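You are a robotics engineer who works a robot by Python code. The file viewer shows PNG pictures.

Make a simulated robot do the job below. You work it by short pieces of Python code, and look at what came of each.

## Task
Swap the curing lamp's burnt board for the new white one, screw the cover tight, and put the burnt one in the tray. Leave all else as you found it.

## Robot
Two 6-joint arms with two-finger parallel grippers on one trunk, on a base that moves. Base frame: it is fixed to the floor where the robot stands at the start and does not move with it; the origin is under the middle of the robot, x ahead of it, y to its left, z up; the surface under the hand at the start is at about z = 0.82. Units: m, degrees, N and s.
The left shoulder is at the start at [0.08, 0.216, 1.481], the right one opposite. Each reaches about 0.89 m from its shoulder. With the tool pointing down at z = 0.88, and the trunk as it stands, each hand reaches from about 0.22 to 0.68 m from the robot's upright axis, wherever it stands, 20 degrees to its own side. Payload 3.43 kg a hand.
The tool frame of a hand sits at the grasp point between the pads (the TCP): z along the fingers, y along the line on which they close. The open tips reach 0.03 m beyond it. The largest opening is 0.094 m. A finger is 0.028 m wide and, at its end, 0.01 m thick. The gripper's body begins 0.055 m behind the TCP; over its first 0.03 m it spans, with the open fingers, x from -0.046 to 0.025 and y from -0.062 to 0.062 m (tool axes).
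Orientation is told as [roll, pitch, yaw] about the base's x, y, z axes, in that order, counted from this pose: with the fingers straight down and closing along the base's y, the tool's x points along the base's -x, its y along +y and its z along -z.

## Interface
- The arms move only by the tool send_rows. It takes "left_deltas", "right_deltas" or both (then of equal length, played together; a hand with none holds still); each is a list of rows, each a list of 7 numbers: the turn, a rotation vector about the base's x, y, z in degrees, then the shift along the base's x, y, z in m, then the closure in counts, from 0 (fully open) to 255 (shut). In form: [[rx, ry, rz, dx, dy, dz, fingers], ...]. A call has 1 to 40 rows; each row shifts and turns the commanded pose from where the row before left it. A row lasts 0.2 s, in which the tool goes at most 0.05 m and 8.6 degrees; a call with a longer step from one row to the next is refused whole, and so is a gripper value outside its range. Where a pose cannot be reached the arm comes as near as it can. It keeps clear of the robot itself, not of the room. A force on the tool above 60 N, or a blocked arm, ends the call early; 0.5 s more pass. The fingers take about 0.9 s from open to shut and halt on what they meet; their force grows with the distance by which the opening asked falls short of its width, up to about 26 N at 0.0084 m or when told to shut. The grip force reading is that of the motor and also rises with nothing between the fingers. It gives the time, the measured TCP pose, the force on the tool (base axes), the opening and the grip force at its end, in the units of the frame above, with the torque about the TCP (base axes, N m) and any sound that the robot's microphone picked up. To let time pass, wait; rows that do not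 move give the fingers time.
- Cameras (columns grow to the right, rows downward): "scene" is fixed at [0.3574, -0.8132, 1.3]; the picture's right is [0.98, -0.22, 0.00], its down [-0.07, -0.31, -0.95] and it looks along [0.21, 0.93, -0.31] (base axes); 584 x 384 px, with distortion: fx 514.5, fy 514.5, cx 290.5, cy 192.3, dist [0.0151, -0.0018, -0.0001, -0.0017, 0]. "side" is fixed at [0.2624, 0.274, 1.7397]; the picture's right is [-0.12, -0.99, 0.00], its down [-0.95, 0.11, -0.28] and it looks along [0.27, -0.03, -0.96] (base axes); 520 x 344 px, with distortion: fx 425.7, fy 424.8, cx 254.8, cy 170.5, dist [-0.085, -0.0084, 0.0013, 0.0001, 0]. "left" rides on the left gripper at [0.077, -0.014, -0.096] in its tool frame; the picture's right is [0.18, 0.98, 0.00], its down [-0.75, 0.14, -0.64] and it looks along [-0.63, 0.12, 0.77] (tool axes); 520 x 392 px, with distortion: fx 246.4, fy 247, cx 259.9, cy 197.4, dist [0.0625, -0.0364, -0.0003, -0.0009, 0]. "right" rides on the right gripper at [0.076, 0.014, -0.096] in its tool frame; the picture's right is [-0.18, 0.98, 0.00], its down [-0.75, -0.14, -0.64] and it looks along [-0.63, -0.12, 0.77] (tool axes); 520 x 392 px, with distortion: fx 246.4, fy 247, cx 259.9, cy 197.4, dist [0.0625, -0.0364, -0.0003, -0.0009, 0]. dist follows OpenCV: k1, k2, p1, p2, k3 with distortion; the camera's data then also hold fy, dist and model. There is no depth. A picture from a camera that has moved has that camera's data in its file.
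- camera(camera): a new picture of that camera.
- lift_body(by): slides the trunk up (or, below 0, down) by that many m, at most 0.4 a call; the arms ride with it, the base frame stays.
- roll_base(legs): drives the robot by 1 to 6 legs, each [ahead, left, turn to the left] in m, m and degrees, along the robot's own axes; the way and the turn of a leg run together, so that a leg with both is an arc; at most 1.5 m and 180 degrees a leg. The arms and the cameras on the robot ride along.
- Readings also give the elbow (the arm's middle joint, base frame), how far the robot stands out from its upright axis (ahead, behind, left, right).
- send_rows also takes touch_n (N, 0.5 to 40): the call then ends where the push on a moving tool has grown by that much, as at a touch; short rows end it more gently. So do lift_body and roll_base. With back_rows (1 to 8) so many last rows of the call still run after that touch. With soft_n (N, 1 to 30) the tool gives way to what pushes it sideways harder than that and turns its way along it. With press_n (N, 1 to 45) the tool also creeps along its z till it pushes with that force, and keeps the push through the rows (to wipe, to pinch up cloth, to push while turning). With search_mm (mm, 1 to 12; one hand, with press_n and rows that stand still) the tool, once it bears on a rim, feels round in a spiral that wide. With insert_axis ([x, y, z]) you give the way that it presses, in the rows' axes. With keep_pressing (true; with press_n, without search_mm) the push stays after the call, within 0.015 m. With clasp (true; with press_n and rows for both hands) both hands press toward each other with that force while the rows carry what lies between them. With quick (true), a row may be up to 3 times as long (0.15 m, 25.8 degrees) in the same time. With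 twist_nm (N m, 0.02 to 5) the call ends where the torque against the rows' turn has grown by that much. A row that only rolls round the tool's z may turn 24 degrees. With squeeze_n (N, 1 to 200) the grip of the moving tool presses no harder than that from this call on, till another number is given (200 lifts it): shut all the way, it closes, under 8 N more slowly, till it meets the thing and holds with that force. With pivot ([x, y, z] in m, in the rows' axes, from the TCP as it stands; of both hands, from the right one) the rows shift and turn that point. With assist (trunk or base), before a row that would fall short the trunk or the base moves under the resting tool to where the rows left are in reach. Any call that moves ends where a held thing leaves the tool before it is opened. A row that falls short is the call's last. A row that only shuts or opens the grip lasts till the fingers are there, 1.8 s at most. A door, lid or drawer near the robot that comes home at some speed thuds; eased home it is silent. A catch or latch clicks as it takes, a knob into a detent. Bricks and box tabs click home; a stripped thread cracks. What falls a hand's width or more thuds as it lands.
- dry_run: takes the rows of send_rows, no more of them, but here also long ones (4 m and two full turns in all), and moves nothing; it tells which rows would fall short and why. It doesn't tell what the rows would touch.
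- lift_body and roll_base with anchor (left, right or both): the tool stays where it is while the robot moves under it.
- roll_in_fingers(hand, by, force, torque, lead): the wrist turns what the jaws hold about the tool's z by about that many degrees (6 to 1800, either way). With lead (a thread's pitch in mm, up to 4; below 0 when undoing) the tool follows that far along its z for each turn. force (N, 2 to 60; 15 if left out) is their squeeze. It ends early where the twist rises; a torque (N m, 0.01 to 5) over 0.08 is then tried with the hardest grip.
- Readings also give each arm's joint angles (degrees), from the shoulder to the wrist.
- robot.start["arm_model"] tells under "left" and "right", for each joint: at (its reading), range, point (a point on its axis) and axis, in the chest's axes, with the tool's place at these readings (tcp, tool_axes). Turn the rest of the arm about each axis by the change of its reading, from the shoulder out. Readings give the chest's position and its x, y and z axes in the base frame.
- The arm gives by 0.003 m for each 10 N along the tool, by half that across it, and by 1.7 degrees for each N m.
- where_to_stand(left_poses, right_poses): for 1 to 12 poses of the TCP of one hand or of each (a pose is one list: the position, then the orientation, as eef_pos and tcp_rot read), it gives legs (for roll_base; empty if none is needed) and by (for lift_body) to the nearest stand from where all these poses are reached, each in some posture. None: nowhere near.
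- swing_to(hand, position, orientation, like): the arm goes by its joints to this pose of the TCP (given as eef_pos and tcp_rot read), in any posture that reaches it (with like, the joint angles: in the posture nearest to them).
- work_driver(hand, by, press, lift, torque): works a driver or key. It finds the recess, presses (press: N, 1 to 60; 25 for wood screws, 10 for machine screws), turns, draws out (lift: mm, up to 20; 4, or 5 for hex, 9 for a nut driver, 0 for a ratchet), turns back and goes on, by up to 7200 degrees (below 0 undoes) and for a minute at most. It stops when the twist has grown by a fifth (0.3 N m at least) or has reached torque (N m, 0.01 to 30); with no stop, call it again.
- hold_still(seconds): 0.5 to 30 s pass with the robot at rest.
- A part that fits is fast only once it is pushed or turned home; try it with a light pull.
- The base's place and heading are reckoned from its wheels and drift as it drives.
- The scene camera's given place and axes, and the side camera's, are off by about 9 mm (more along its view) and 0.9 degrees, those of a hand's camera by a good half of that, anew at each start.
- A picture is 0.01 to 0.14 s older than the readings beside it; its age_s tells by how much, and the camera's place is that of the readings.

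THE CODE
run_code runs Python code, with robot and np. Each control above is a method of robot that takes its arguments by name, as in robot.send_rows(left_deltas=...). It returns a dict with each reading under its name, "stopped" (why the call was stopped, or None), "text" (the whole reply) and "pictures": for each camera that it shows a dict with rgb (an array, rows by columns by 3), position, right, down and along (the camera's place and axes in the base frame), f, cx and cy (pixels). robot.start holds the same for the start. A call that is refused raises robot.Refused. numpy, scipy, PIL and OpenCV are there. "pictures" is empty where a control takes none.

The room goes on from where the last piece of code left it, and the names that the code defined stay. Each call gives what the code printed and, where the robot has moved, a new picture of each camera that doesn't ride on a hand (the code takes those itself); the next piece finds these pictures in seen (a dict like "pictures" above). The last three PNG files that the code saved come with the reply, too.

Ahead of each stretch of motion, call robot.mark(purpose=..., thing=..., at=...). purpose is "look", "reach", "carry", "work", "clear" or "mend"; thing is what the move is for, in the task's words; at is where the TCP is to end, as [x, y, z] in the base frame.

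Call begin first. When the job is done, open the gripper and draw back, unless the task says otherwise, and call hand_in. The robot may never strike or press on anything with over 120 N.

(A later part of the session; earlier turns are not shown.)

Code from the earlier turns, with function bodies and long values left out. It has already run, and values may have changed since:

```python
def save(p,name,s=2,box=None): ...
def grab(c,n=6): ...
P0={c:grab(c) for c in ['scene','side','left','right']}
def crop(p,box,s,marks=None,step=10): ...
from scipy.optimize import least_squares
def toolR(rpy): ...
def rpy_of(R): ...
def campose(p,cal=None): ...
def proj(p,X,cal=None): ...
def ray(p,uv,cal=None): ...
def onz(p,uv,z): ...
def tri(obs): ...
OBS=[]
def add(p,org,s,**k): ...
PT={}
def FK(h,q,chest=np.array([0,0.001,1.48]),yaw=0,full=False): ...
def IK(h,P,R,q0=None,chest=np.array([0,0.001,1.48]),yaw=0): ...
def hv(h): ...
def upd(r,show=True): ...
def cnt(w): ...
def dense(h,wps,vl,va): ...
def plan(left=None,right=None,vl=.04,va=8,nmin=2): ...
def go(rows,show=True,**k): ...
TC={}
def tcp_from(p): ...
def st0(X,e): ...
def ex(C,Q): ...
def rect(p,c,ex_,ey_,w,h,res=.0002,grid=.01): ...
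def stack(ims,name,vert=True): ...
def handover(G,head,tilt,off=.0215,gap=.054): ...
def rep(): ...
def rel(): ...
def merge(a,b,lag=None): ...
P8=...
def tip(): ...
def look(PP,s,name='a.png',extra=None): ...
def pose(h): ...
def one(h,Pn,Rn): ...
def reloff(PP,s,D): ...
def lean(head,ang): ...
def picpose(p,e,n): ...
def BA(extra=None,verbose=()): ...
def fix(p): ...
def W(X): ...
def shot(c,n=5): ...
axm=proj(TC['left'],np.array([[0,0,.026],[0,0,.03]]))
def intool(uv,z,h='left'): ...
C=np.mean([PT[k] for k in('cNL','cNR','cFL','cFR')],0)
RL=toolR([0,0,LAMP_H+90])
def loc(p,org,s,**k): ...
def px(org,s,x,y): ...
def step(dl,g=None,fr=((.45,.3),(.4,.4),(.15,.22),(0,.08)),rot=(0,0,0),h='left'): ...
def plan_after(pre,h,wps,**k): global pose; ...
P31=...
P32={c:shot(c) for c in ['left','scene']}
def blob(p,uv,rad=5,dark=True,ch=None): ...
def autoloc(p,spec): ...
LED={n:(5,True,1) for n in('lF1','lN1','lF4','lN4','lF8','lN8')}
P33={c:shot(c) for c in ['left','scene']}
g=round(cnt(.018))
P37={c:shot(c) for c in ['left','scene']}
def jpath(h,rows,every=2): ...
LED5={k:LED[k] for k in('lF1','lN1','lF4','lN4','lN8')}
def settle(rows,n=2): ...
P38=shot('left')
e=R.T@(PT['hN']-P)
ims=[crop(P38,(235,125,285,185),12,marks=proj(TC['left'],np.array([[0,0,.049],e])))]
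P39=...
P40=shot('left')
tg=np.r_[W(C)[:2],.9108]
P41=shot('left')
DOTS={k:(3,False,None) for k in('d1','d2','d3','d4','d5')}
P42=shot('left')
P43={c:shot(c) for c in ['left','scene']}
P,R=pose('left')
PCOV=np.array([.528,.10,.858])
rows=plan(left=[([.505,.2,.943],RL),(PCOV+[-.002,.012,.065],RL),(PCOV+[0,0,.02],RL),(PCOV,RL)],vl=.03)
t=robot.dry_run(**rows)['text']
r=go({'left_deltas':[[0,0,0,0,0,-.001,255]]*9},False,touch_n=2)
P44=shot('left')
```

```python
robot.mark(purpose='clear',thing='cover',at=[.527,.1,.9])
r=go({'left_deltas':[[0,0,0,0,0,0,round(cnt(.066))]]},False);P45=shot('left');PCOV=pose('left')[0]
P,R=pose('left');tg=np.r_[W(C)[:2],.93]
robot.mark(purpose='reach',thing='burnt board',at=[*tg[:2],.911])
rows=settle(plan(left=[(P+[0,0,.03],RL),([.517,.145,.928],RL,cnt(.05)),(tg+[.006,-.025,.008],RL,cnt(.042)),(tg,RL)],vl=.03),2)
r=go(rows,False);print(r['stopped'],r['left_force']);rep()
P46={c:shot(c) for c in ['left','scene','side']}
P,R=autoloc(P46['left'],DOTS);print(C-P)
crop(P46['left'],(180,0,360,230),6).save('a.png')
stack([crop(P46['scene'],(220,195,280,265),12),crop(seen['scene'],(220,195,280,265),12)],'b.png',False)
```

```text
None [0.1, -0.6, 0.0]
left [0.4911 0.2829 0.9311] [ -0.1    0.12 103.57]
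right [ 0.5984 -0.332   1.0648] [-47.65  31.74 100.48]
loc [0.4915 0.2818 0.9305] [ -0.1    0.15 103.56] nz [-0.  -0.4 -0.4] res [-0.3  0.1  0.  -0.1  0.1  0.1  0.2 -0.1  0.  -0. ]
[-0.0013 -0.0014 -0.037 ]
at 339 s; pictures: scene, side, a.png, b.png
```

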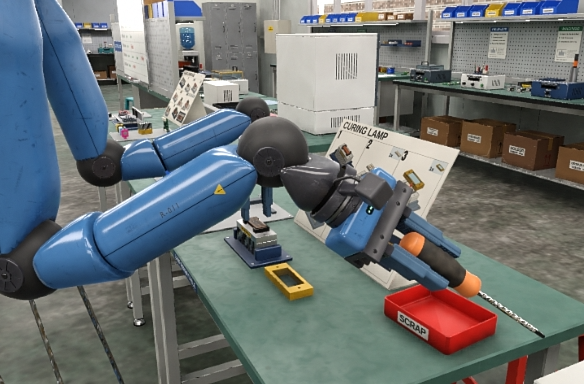

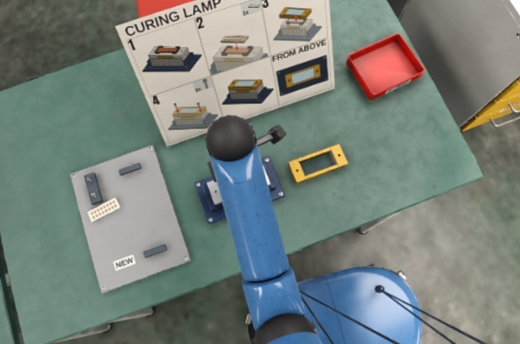

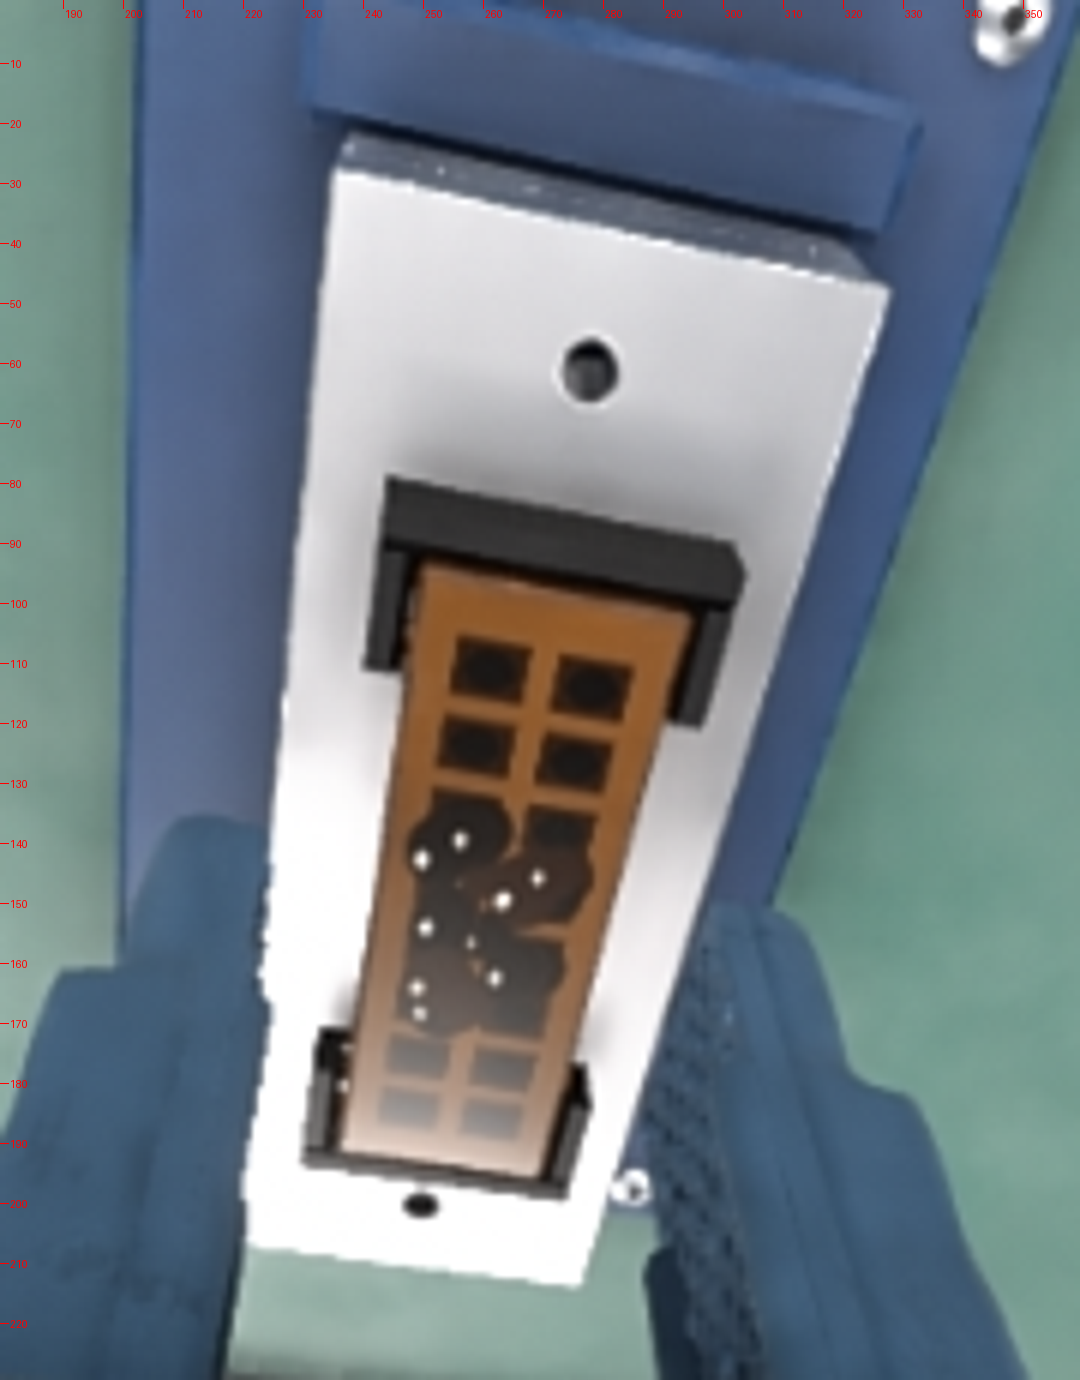

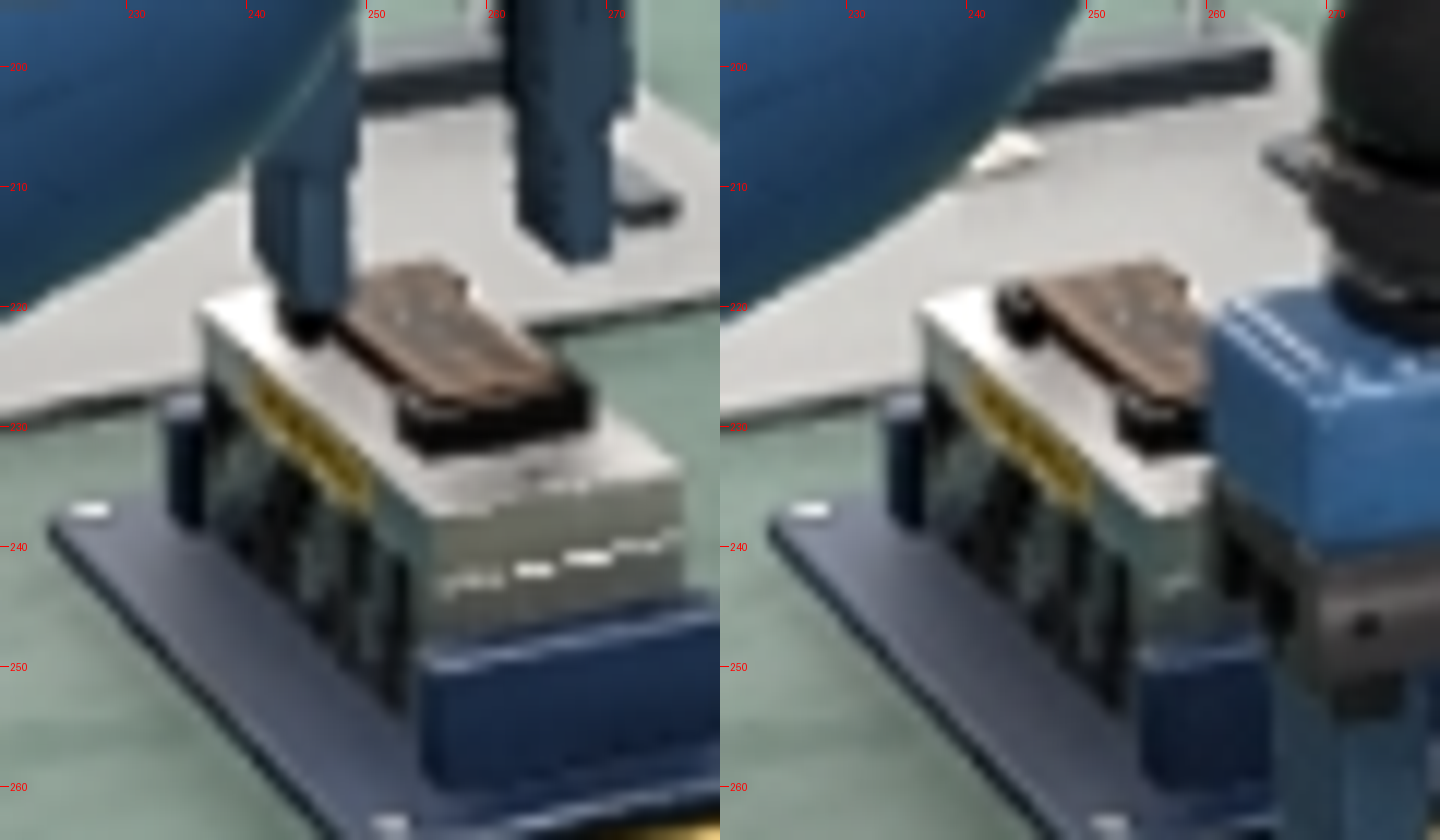

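```python
def addauto(p,spec):
    for n,(rad,dark,ch) in spec.items(): OBS.append((n,p,blob(p,proj(fix(p),PT[n]),rad,dark,ch)))
addauto(P46['left'],DOTS)
add(P46['left'],(180,0),6,tR=(590,370),tL=(421,1205),aFR=(333,168),aNR=(892,289),aNL=(581,1287),aFL=(244,1245),oFR=(422,559),oNR=(694,612),oFL=(340,1150),oNL=(541,1177),bNL=(631,1188))
r=go(settle(step(np.r_[C[:2],.9112]-P,fr=((.4,.25),(.4,.35),(.2,.28),(0,.12))),1),False);print(r['stopped'],r['left_force'])
P47=shot('left');P,R=autoloc(P47,DOTS);print(C-P);addauto(P47,DOTS)
assert np.abs((C-P)[:2]).max()<.0015
r=go({'left_deltas':[[0,0,0,0,0,0,255]]},False,squeeze_n=12);print(r['stopped'],r['left_force'],r['left_width'],r['left_gripper_force'])
P48=shot('left')
assert .022<r['left_width']<.028
robot.mark(purpose='carry',thing='burnt board',at=[.735,-.085,.86])
r=go({'left_deltas':[[0,0,0,0,0,z,255] for z in(.002,.003,.004,.005,.005)]},False,touch_n=5);print(r['stopped'],r['left_force'],r['left_width'])
P49={c:shot(c) for c in ['left','scene']}
crop(P47,(180,10,360,250),6).save('a.png')
stack([crop(p,(180,0,360,250),4) for p in (P48,P49['left'])],'b.png',False)
crop(P49['scene'],(220,190,280,250),16).save('c.png')
```

```text
None [0.0, -0.5, -0.4]
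loc [0.4886 0.2795 0.9104] [ -0.13   0.17 103.59] nz [0.8 1.4 0.3] res [-0.3 -0.   0.2  0.  -0.2  0.   0.1  0.   0.2  0.1]
[ 0.0016  0.0009 -0.0169]
Traceback (most recent call last):
  File "code58", line 8, in <module>
    assert np.abs((C-P)[:2]).max()<.0015
           ^^^^^^^^^^^^^^^^^^^^^^^^^^^^^
AssertionError
at 340 s; pictures: scene, side
```

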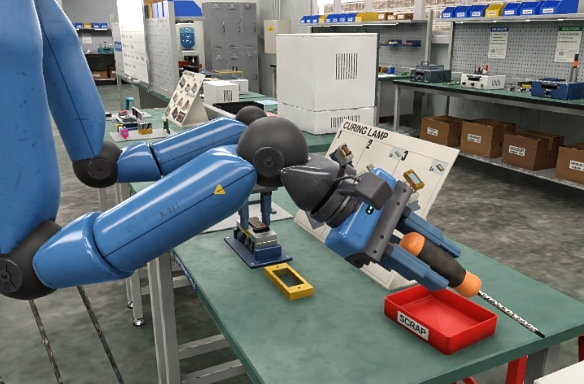

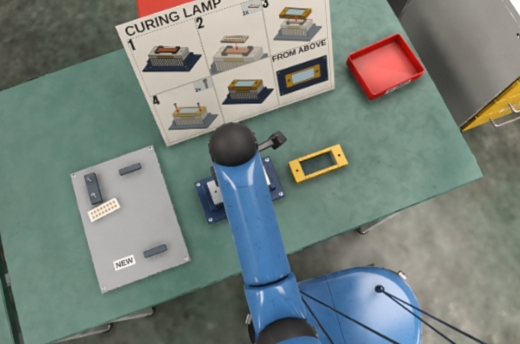

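```python
r=go({'left_deltas':[[0,0,0,.0012,.0006,.0003,round(cnt(.035))],[0,0,0,0,0,0,255]]},False,squeeze_n=12);print(r['stopped'],r['left_force'],r['left_width'],r['left_gripper_force'])
P48=shot('left')
assert .022<r['left_width']<.028
robot.mark(purpose='carry',thing='burnt board',at=[.735,-.085,.86])
r=go({'left_deltas':[[0,0,0,0,0,z,255] for z in(.002,.003,.004,.005,.005)]},False,touch_n=5);print(r['stopped'],r['left_force'],r['left_width'])
P49={c:shot(c) for c in ['left','scene']}
crop(P47,(180,10,360,250),6).save('a.png')
stack([crop(p,(180,0,360,250),4) for p in (P48,P49['left'])],'b.png',False)
crop(P49['scene'],(220,190,280,250),16).save('c.png')
S=P46['side'];Sc=P0['scene']
TR=np.array([tri([(S,a),(Sc,b)]) for a,b in (((373.5,94),(384.5,297)),((424.5,69.5),(448,337)),((398,32),(497,316)),((348.5,54),(431,281)))]);print(TR,TR.mean(0))
```

```text
None [0.7, 0.4, 1.0] 0.0252 12.7
None [0.2, 0.3, 0.0] 0.0252
[[ 0.6707 -0.0531  0.8546]
 [ 0.7203 -0.1895  0.8542]
 [ 0.8295 -0.1496  0.8533]
 [ 0.7796 -0.0147  0.8549]] [ 0.75   -0.1017  0.8542]
at 343 s; pictures: scene, side, a.png, b.png, c.png
```

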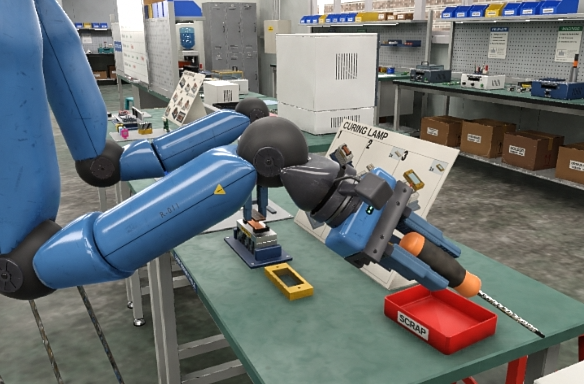

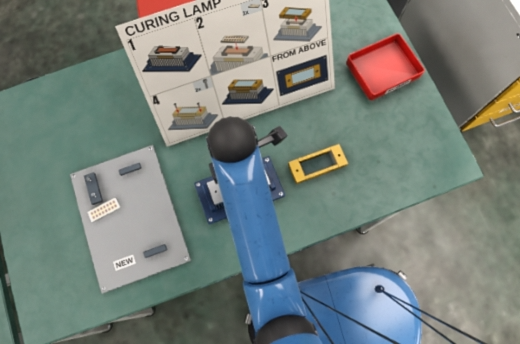

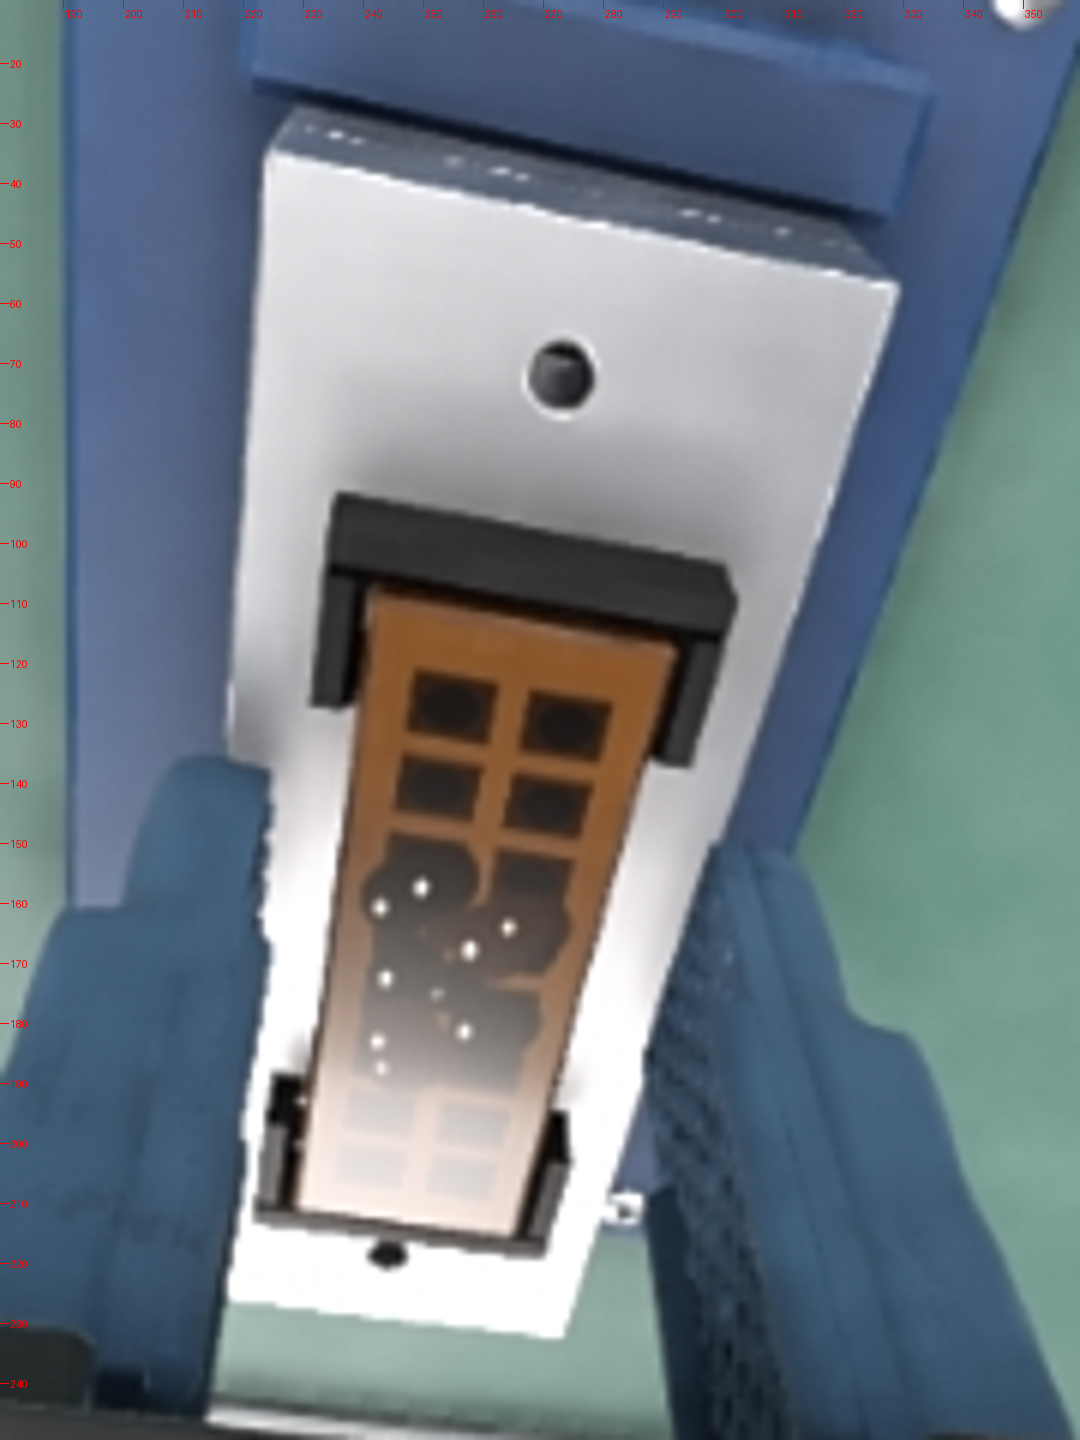

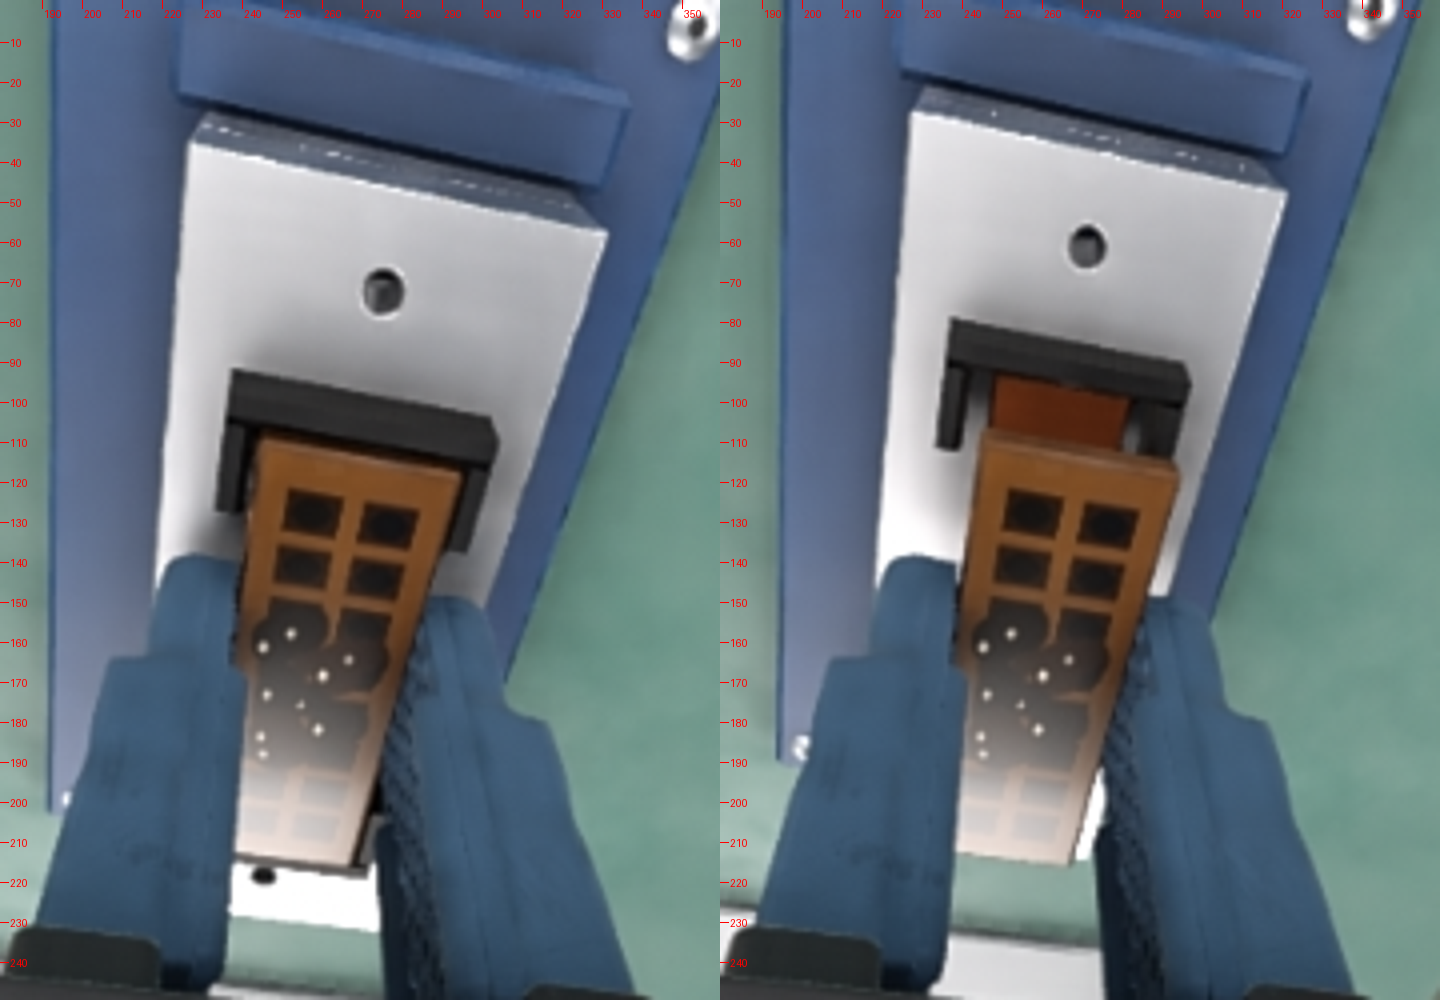

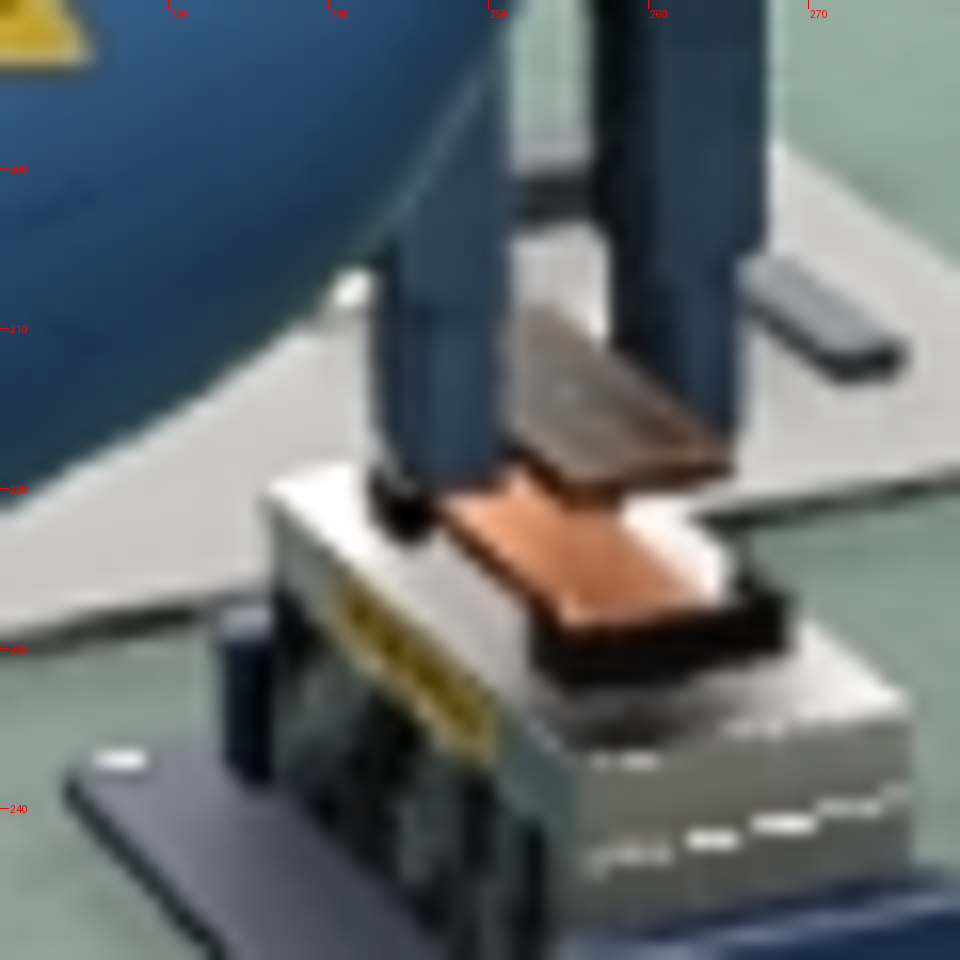

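```python
add(P47,(180,10),6,tR=(561,374),tL=(387,1253),aFR=(267,151),aNR=(900,287),aNL=(564,1340),oFR=(371,598),oNR=(678,655),oFL=(297,1209),oNL=(515,1238),bNL=(623,1208))
add(P48,(180,0),4,tR=(383,291),tL=(263,875),aFR=(190,141),aNR=(609,231),aNL=(378,934))
add(P49['left'],(0,0),4,tR=(1087,246),aFR=(910,110),aNR=(1289,192))
RT=lean(-27,25)@toolR([0,0,63]);PTR=np.array([.722,-.0856,.861])
rows=plan(left=[([.585,.10,.952],lean(-27,12)@toolR([0,0,84])),(PTR+[0,0,.092],RT)],vl=.035)
t=robot.dry_run(**rows)['text'];print(t);jpath('left',rows,3);assert 'every row' in t
r=go(rows,False);print(r['stopped'],r['left_width']);rep()
P50={c:shot(c) for c in ['left','scene','side']}
P,R=pose('left');ft=P+R[:,2]*.03-[0,0,.092]
for c,n in(('left','a.png'),): crop(P50[c],(60,0,460,280),3,marks=proj(fix(P50[c]),np.r_[TR,[ft]]),step=20).save(n)
```

```text
every row is in reach
0 [0.4938 0.2714 0.9311] [  -0.7    6.3    0.   104.4    0.3 -110.4   95.6] 0.0 4.6
3 [0.534  0.1891 0.9445] [ -11.6    9.9    0.   102.1    2.  -106.4   98.3] 0.0 8.6
6 [0.584  0.1017 0.952 ] [-21.1  16.6   0.   93.6   2.8 -98.6  98.1] 0.0 16.4
9 [0.6401 0.0177 0.9527] [-28.6  25.9   0.   78.6   1.3 -86.9  95.9] 0.0 28.1
12 [ 0.702  -0.0621  0.953 ] [-33.5  39.4   0.   54.3   0.3 -70.4  91.4] 0.0 44.6
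14 [ 0.722  -0.0856  0.953 ] [-34.6  45.5   0.   42.5   0.1 -63.   89.7] 0.0 40.5
None 0.0252
left [ 0.7227 -0.0855  0.9523] [-25.57  -0.02  63.04]
right [ 0.5984 -0.3321  1.0648] [-47.65  31.73 100.48]
at 347 s; pictures: scene, side, a.png
```

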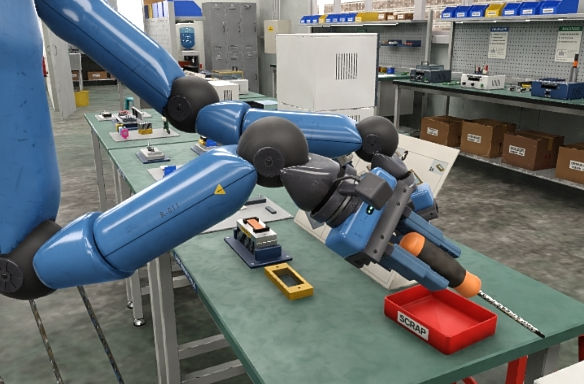

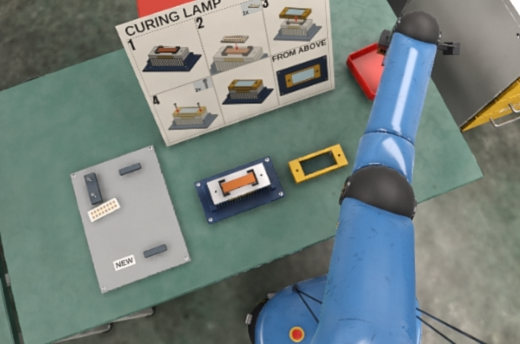

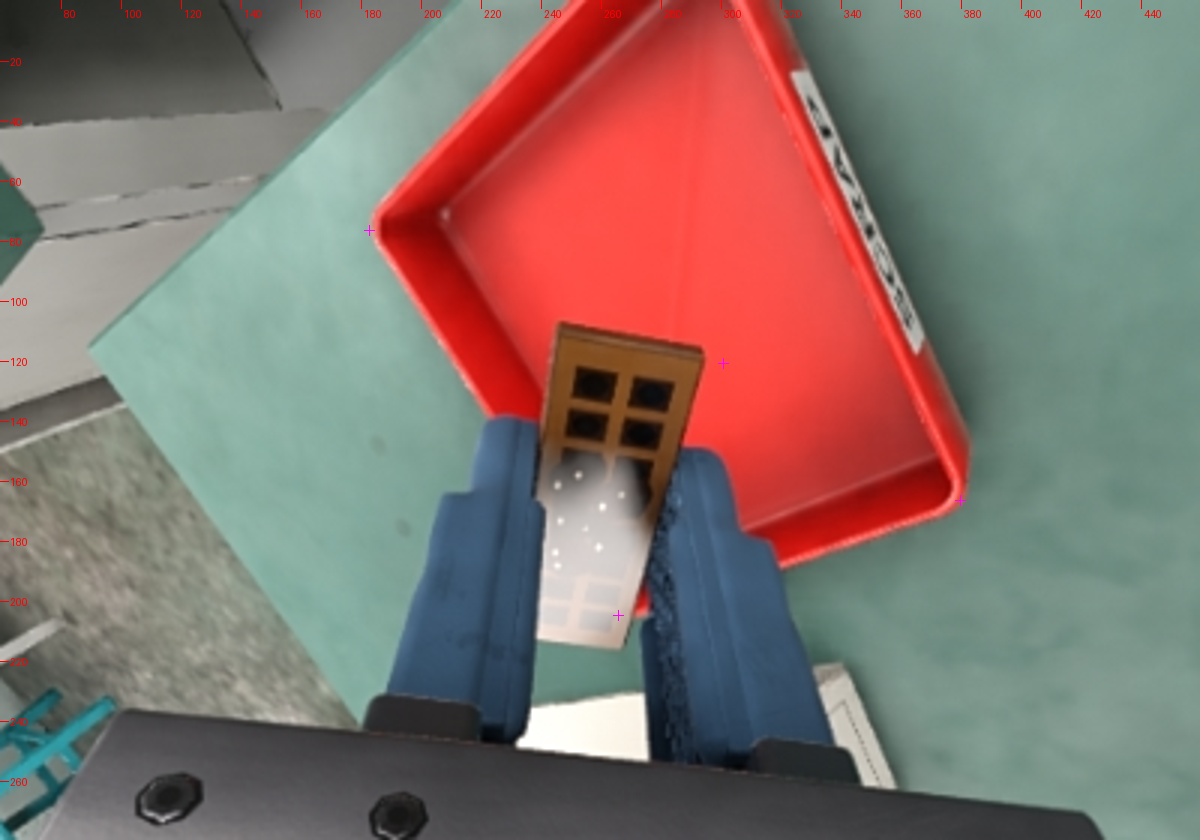

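```python
r=upd(robot.lift_body(by=-.088),False);print(r['stopped'],r['left_force'],r['right_force']);rep()
assert r['stopped'] is None and abs(r['left_force'][2])<4
robot.mark(purpose='clear',thing='burnt board',at=[.722,-.0856,.953])
r=go({'left_deltas':[[0,0,0,0,0,0,round(cnt(.038))]]},False);print(r['text'][-200:],r['left_force'],r['left_width'])
P51=shot('left',3)
r=upd(robot.lift_body(by=.088),False);print(r['stopped'],r['trunk travel left (down, up)']);rep()
P52=shot('left',3)
stack([crop(p,(130,0,420,280),3,step=20) for p in (P51,P52)],'a.png',False)
BA(ex,['tR','tL','aFR','aNR','aNL','oFR','oNR','oFL','oNL','sL','sR','barF','barN','pFR','pNR','nFR','nNL','kNR','kbNR'])
```

```text
None [-0.5, 0.0, 0.1] [0.8, -0.2, -1.9]
left [ 0.723  -0.0849  0.8644] [-25.44  -0.06  63.15]
right [ 0.5996 -0.3328  0.9782] [-47.67  31.76 100.48]
ing: [0.0599, -0.0025, 8.0]
stands out: [0.687, 0.381, 0.326, 0.46]
chest position: [0.0594, -0.0027, 1.3284]
chest axes: [[0.9906, 0.1368, -0.0001], [-0.1368, 0.9906, 0.0001], [0.0001, -0.0001, 1.0]] [0.6, 0.0, 0.3] 0.0382
None [-0.747, 0.093]
left [ 0.7223 -0.0848  0.9517] [-25.42  -0.06  63.12]
right [ 0.5975 -0.3316  1.0652] [-47.52  31.63 100.53]
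extra [ 1.056   0.6123 -2.1073 -0.1475 -0.3058  1.3746 13.6019 29.8344  0.8606] rms 0.6203532472999409
scene [-10.1  -2.9  -1.9] [ 0.87 -0.87  0.27] sd [2.  2.3 3.1] [0.11 0.1  0.15]
side [ 1.6  0.1 -0.1] [ 0.29 -0.    0.1 ] sd [2.4 3.1 1.4] [0.2  0.14 0.08]
left [ 0.1 -1.  -5.6] [-0.16  0.5   0.45] sd [0.2 0.4 0.5] [0.07 0.07 0.07]
right [-3.4  2.8 -3.4] [-0.03  0.22 -0.4 ] sd [0.3 0.4 0.6] [0.08 0.08 0.07]
tR [0.4981 0.2353 0.8498] [1.4 1.6 8.6] [('le', 0.3), ('le', 0.2), ('le', 0.4), ('le', 0.3)]
tL [0.4737 0.3417 0.8637] [1.7 4.4 4.9] [('le', 0.4), ('le', 0.4), ('le', 0.0)]
aFR [0.5306 0.2324 0.8331] [ 0.7  2.  13.8] [('le', 1.0), ('le', 1.1), ('le', 0.2), ('le', 0.0)]
aNR [0.4783 0.2145 0.8701] [2.3 0.6 7.6] [('le', 0.5), ('le', 0.3), ('le', 0.6), ('le', 0.3)]
aNL [0.4475 0.3411 0.871 ] [2.5 4.3 4.7] [('le', 0.3), ('le', 0.3), ('le', 0.3)]
oFR [0.51   0.2528 0.8778] [0.8 2.5 7.5] [('le', 1.0), ('le', 0.8)]
oNR [0.4833 0.2454 0.8806] [2.5 2.5 8.6] [('le', 0.9), ('le', 0.7)]
oFL [0.4913 0.3261 0.8776] [1.2 4.1 4.8] [('le', 0.4), ('le', 0.4)]
oNL [0.466  0.3173 0.8807] [2.  3.8 4.7] [('le', 0.4), ('le', 0.4)]
sL [0.4777 0.3299 0.8972] [0.4 0.4 0.5] [('si', 0.3), ('sc', 0.3), ('le', 0.0), ('ri', 0.1), ('le', 0.2), ('ri', 0.3), ('ri', 0.2), ('le', 0.2)]
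sR [0.5021 0.2307 0.897 ] [0.4 0.4 0.5] [('si', 0.5), ('ri', 0.0), ('le', 0.3), ('sc', 0.1), ('ri', 0.4), ('ri', 0.2), ('le', 0.4), ('ri', 0.2)]
barF [0.5654 0.5201 0.8319] [0.9 0.7 1.1] [('le', 0.2), ('si', 0.1), ('sc', 0.1), ('le', 0.1)]
barN [0.3757 0.4738 0.8321] [0.7 0.6 1.2] [('le', 0.1), ('sc', 0.3)]
pFR [0.6095 0.4726 0.8262] [0.7 0.6 0.6] [('le', 0.6), ('si', 0.3), ('sc', 0.5), ('le', 0.3), ('ri', 0.3), ('le', 0.3)]
pNR [0.3533 0.4098 0.8262] [0.5 0.6 0.6] [('le', 0.1), ('si', 0.3), ('sc', 0.2), ('le', 0.0)]
nFR [0.5038 0.5543 0.8308] [0.6 0.6 0.9] [('le', 0.3), ('si', 0.9), ('le', 0.3), ('le', 0.1), ('le', 0.2)]
nNL [0.4527 0.6094 0.831 ] [0.7 0.7 0.9] [('le', 0.1), ('le', 0.1), ('le', 0.0)]
kNR [0.4991 0.5837 0.8395] [1.4 0.9 2.7] [('le', 0.2), ('le', 0.1)]
kbNR [0.4984 0.5841 0.8267] [1.4 1.  3.1] [('le', 0.0), ('le', 0.0)]
at 351 s; pictures: scene, side, a.png
```

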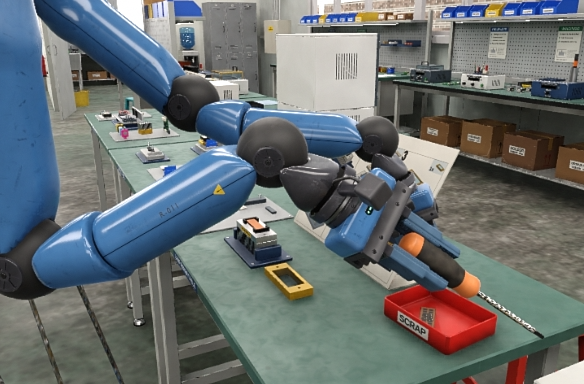

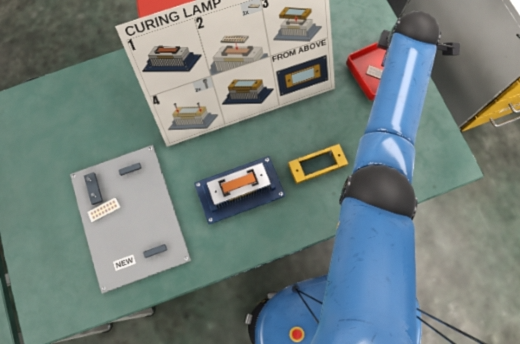

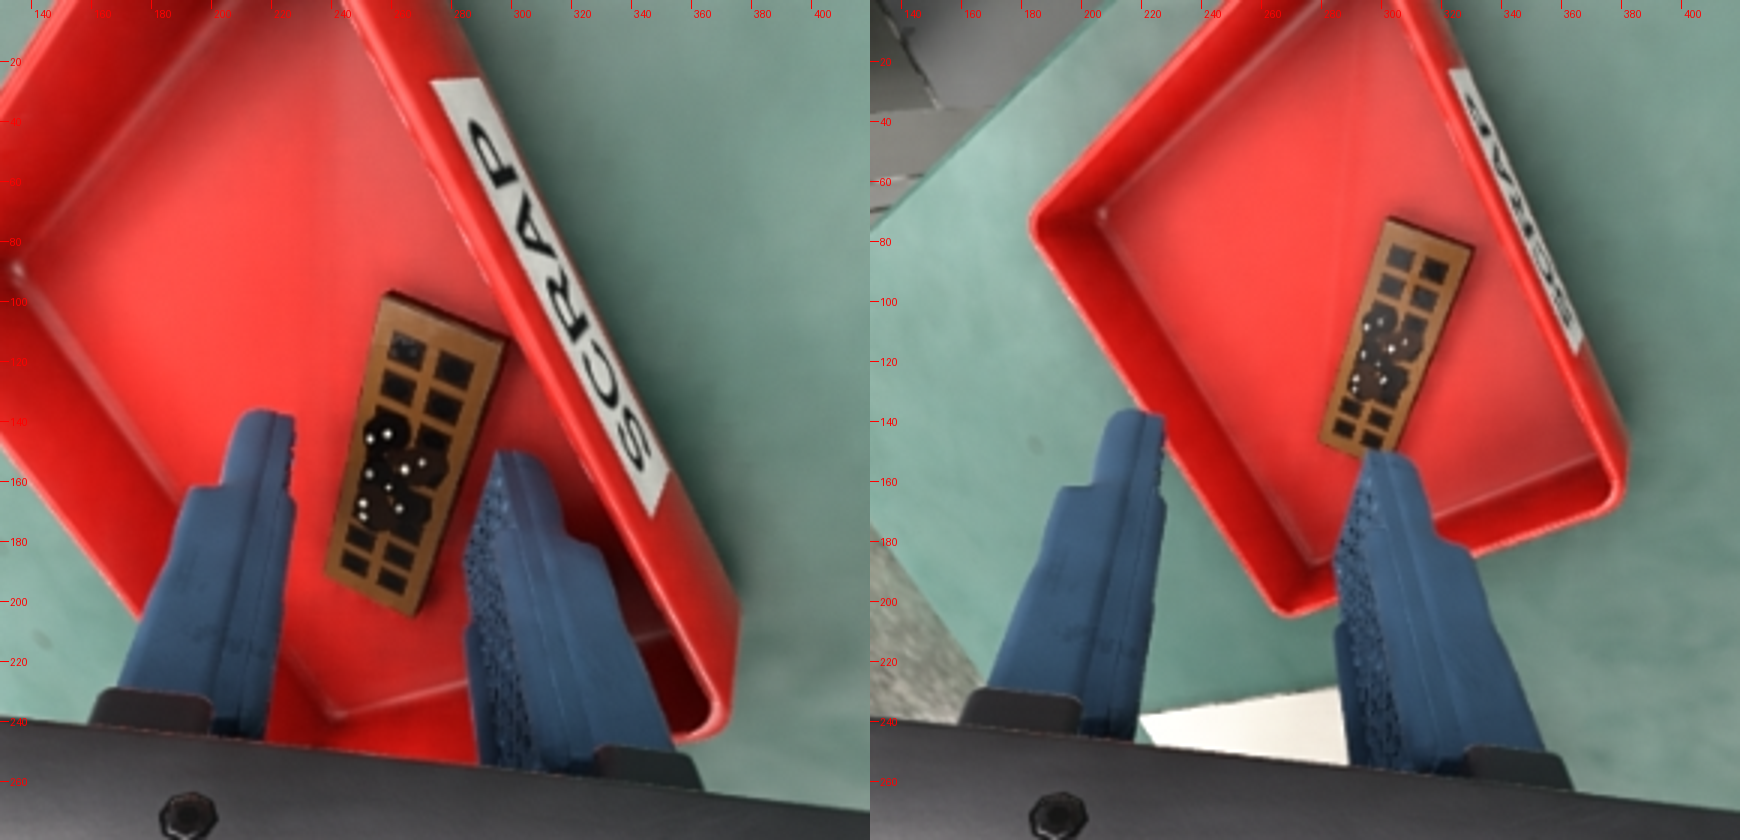

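```python
import inspect
_ex=ex
def ex(C_,Q):
    r=_ex(C_,Q);z0=(Q['cbNL'][2]+Q['cbNR'][2])/2
    for n in('tR','tL','aFR','aNR','aNL'): r.append((Q[n][2]-z0)/.0002)
    for n in('oFR','oNR','oFL','oNL'): r.append((Q[n][2]-(Q['d1'][2]-.0006))/.0003)
    return r
for n in('tR','tL','aFR','aNR','aNL','oFR','oNR','oFL','oNL'):
    p,uv=[(p,uv) for m,p,uv in OBS if m==n][0];PT[n]=onz(fix(p),uv,.878 if n[0]!='o' else .8885)
for p,sp in((P32['left'],LED),(P33['left'],LED),(P37['left'],LED5),(P39,{k:LED[k] for k in('lF1','lN1','lF4','lN4')})): addauto(p,sp)
add(P0['left'],(180,25),6,lab=(874,399));add(P0['scene'],(168,190),11,lab=(302,270))
BA(ex,['tR','tL','aFR','aNR','aNL','oFR','oNR','oFL','oNL','lab','lF1','lN8','nFR','hN'])
def height(p,a,b,z0):
    X=onz(p,a,z0);q=least_squares(lambda h:proj(p,X+[0,0,h[0]])-b,[.005],x_scale=.001);return X,q.x*1000,q.fun
q=fix(P47)
print(height(q,px((180,10),6,727,565),px((180,10),6,738,598),.878))
print(height(q,px((180,10),6,273,1072),px((180,10),6,263,1122),.878))
print(height(q,px((180,10),6,569,1110),px((180,10),6,572,1162),.878))
q=fix(P52);P,R=tcp_from(q)
q=fix(P31['left']);print('block',height(q,px((180,60),6,947,462),px((180,60),6,923,419),.838))
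print(np.mean([PT[k] for k in('oFR','oNR','oFL','oNL')],0),(PT['tR']+PT['tL'])/2,C)
stack([crop(P8['scene'],(220,192,282,218),24),crop(P0['left'],(285,170,347,205),24)],'a.png')
```

```text
extra [ 1.0753  0.6714 -2.0509 -0.1146 -0.3419  1.7041 13.5983 29.7154  0.8793] rms 0.546247163645278
scene [-9.7 -3.  -2.2] [ 0.88 -0.88  0.27] sd [2.  2.3 3. ] [0.11 0.09 0.15]
side [ 2.1 -0.1 -0.5] [ 0.28 -0.02  0.08] sd [2.4 3.1 1.3] [0.2  0.14 0.08]
left [ 0.1 -0.9 -5.8] [-0.16  0.51  0.44] sd [0.2 0.4 0.5] [0.07 0.07 0.07]
right [-3.5  2.9 -3.5] [-0.03  0.24 -0.41] sd [0.3 0.4 0.6] [0.08 0.08 0.07]
tR [0.5023 0.2304 0.8778] [0.4 0.4 0.6] [('le', 0.3), ('le', 0.3), ('le', 0.2), ('le', 0.2)]
tL [0.4781 0.3295 0.8778] [0.5 0.6 0.6] [('le', 0.3), ('le', 0.2), ('le', 0.1)]
aFR [0.5289 0.2259 0.8778] [0.4 0.5 0.6] [('le', 0.2), ('le', 0.3), ('le', 0.3), ('le', 0.3)]
aNR [0.4806 0.214  0.8778] [0.4 0.4 0.6] [('le', 0.3), ('le', 0.0), ('le', 0.2), ('le', 0.1)]
aNL [0.4508 0.3351 0.8778] [0.5 0.6 0.6] [('le', 0.3), ('le', 0.2), ('le', 0.4)]
oFR [0.511  0.2492 0.8885] [0.4 0.5 0.6] [('le', 0.8), ('le', 0.7)]
oNR [0.4856 0.2432 0.8885] [0.4 0.5 0.6] [('le', 0.8), ('le', 0.7)]
oFL [0.4937 0.3171 0.8884] [0.5 0.6 0.6] [('le', 0.1), ('le', 0.1)]
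oNL [0.4692 0.3112 0.8884] [0.5 0.6 0.6] [('le', 0.2), ('le', 0.2)]
lab [0.3587 0.5418 0.8264] [0.7 0.8 1.4] [('le', 0.0), ('sc', 0.0)]
lF1 [0.4932 0.5589 0.8315] [0.6 0.5 0.8] [('le', 0.1), ('le', 0.1), ('le', 0.0), ('le', 0.0), ('le', 0.0), ('le', 0.1), ('le', 0.1), ('le', 0.1)]
lN8 [0.4635 0.6045 0.8314] [0.7 0.6 0.8] [('le', 0.1), ('le', 0.1), ('le', 0.1), ('le', 0.1), ('le', 0.0), ('le', 0.2)]
nFR [0.5038 0.5543 0.8311] [0.6 0.5 0.8] [('le', 0.3), ('si', 0.9), ('le', 0.3), ('le', 0.1), ('le', 0.2)]
hN [0.5096 0.5992 0.8378] [0.6 0.6 0.8] [('le', 0.0), ('le', 0.0), ('sc', 0.1), ('le', 0.1), ('le', 0.1)]
(array([0.4823, 0.238 , 0.878 ]), array([7.7023]), array([ 0.1829, -0.068 ]))
(array([0.5007, 0.3077, 0.878 ]), array([8.8986]), array([0.3005, 0.0491]))
(array([0.4676, 0.2992, 0.878 ]), array([9.1154]), array([ 0.2294, -0.0194]))
block (array([0.498 , 0.5842, 0.838 ]), array([-11.5429]), array([ 0.1472, -0.0782]))
[0.4898 0.2802 0.8885] [0.4902 0.28   0.8778] [0.4902 0.2804 0.8935]
at 351 s; pictures: a.png
```

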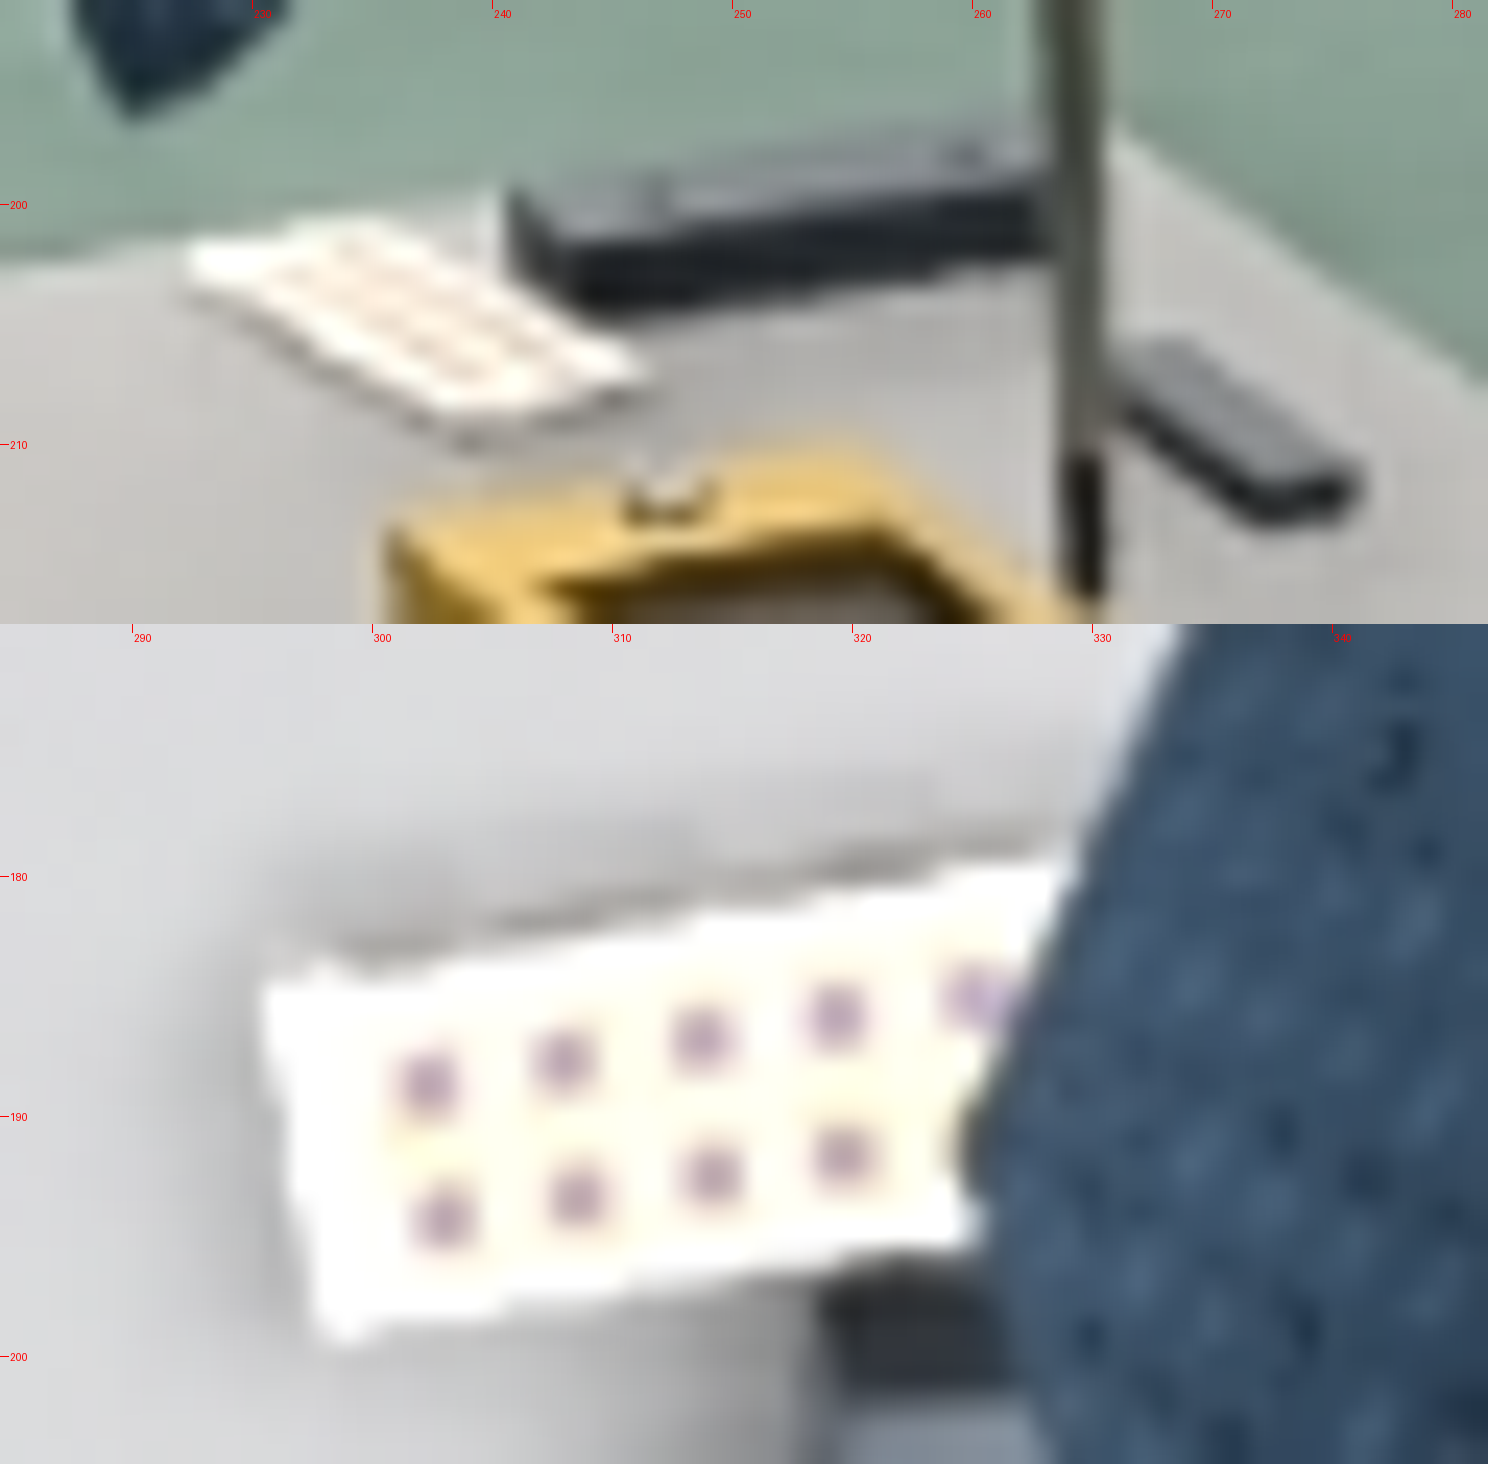

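```python
NB=np.mean([PT[k] for k in('lF1','lN1','lF8','lN8')],0);v=PT['lF8']+PT['lN8']-PT['lF1']-PT['lN1'];NH=np.degrees(np.arctan2(v[1],v[0]));print(NB,NH,np.mean([PT[k] for k in('nFR','nNR','nFL','nNL')],0))
RN=toolR([0,0,NH]);GN=NB-hv(NH)*.025;GN[2]=.8579
tg=W(GN)+[0,0,.018]
robot.mark(purpose='reach',thing='new white board',at=W(GN).tolist())
rows=settle(plan(left=[([.60,.13,.956],lean(-27,11)@toolR([0,0,84]),cnt(.035)),([.52,.42,.94],toolR([0,0,107])),(tg+[.002,-.01,.015],RN),(tg,RN)],vl=.04),2)
t=robot.dry_run(**rows)['text'];print(t);assert 'every row' in t
r=go(rows,False);print(r['stopped'],r['left_width']);rep()
P53=shot('left');P,R=autoloc(P53,{k:LED[k] for k in LED});print(R.T@(GN-P))
crop(P53,(170,100,340,240),8,marks=proj(fix(P53),np.array([PT[k] for k in LED]))).save('a.png')
```

```text
[0.4783 0.5817 0.8315] 112.29718992684346 [0.4783 0.5818 0.8311]
every row is in reach
None 0.0354
left [0.4874 0.5608 0.8751] [  0.06  -0.13 111.99]
right [ 0.5976 -0.3316  1.0656] [-47.71  31.65 100.46]
loc [0.4879 0.5603 0.8752] [  0.11  -0.14 111.93] nz [ 0.4 -0.7  0.1] res [ 0.2 -0.1  0.2 -0.   0.   0.1 -0.  -0.  -0.2  0.  -0.3  0.1]
[0.0016 0.0007 0.0173]
at 356 s; pictures: scene, side, a.png
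```

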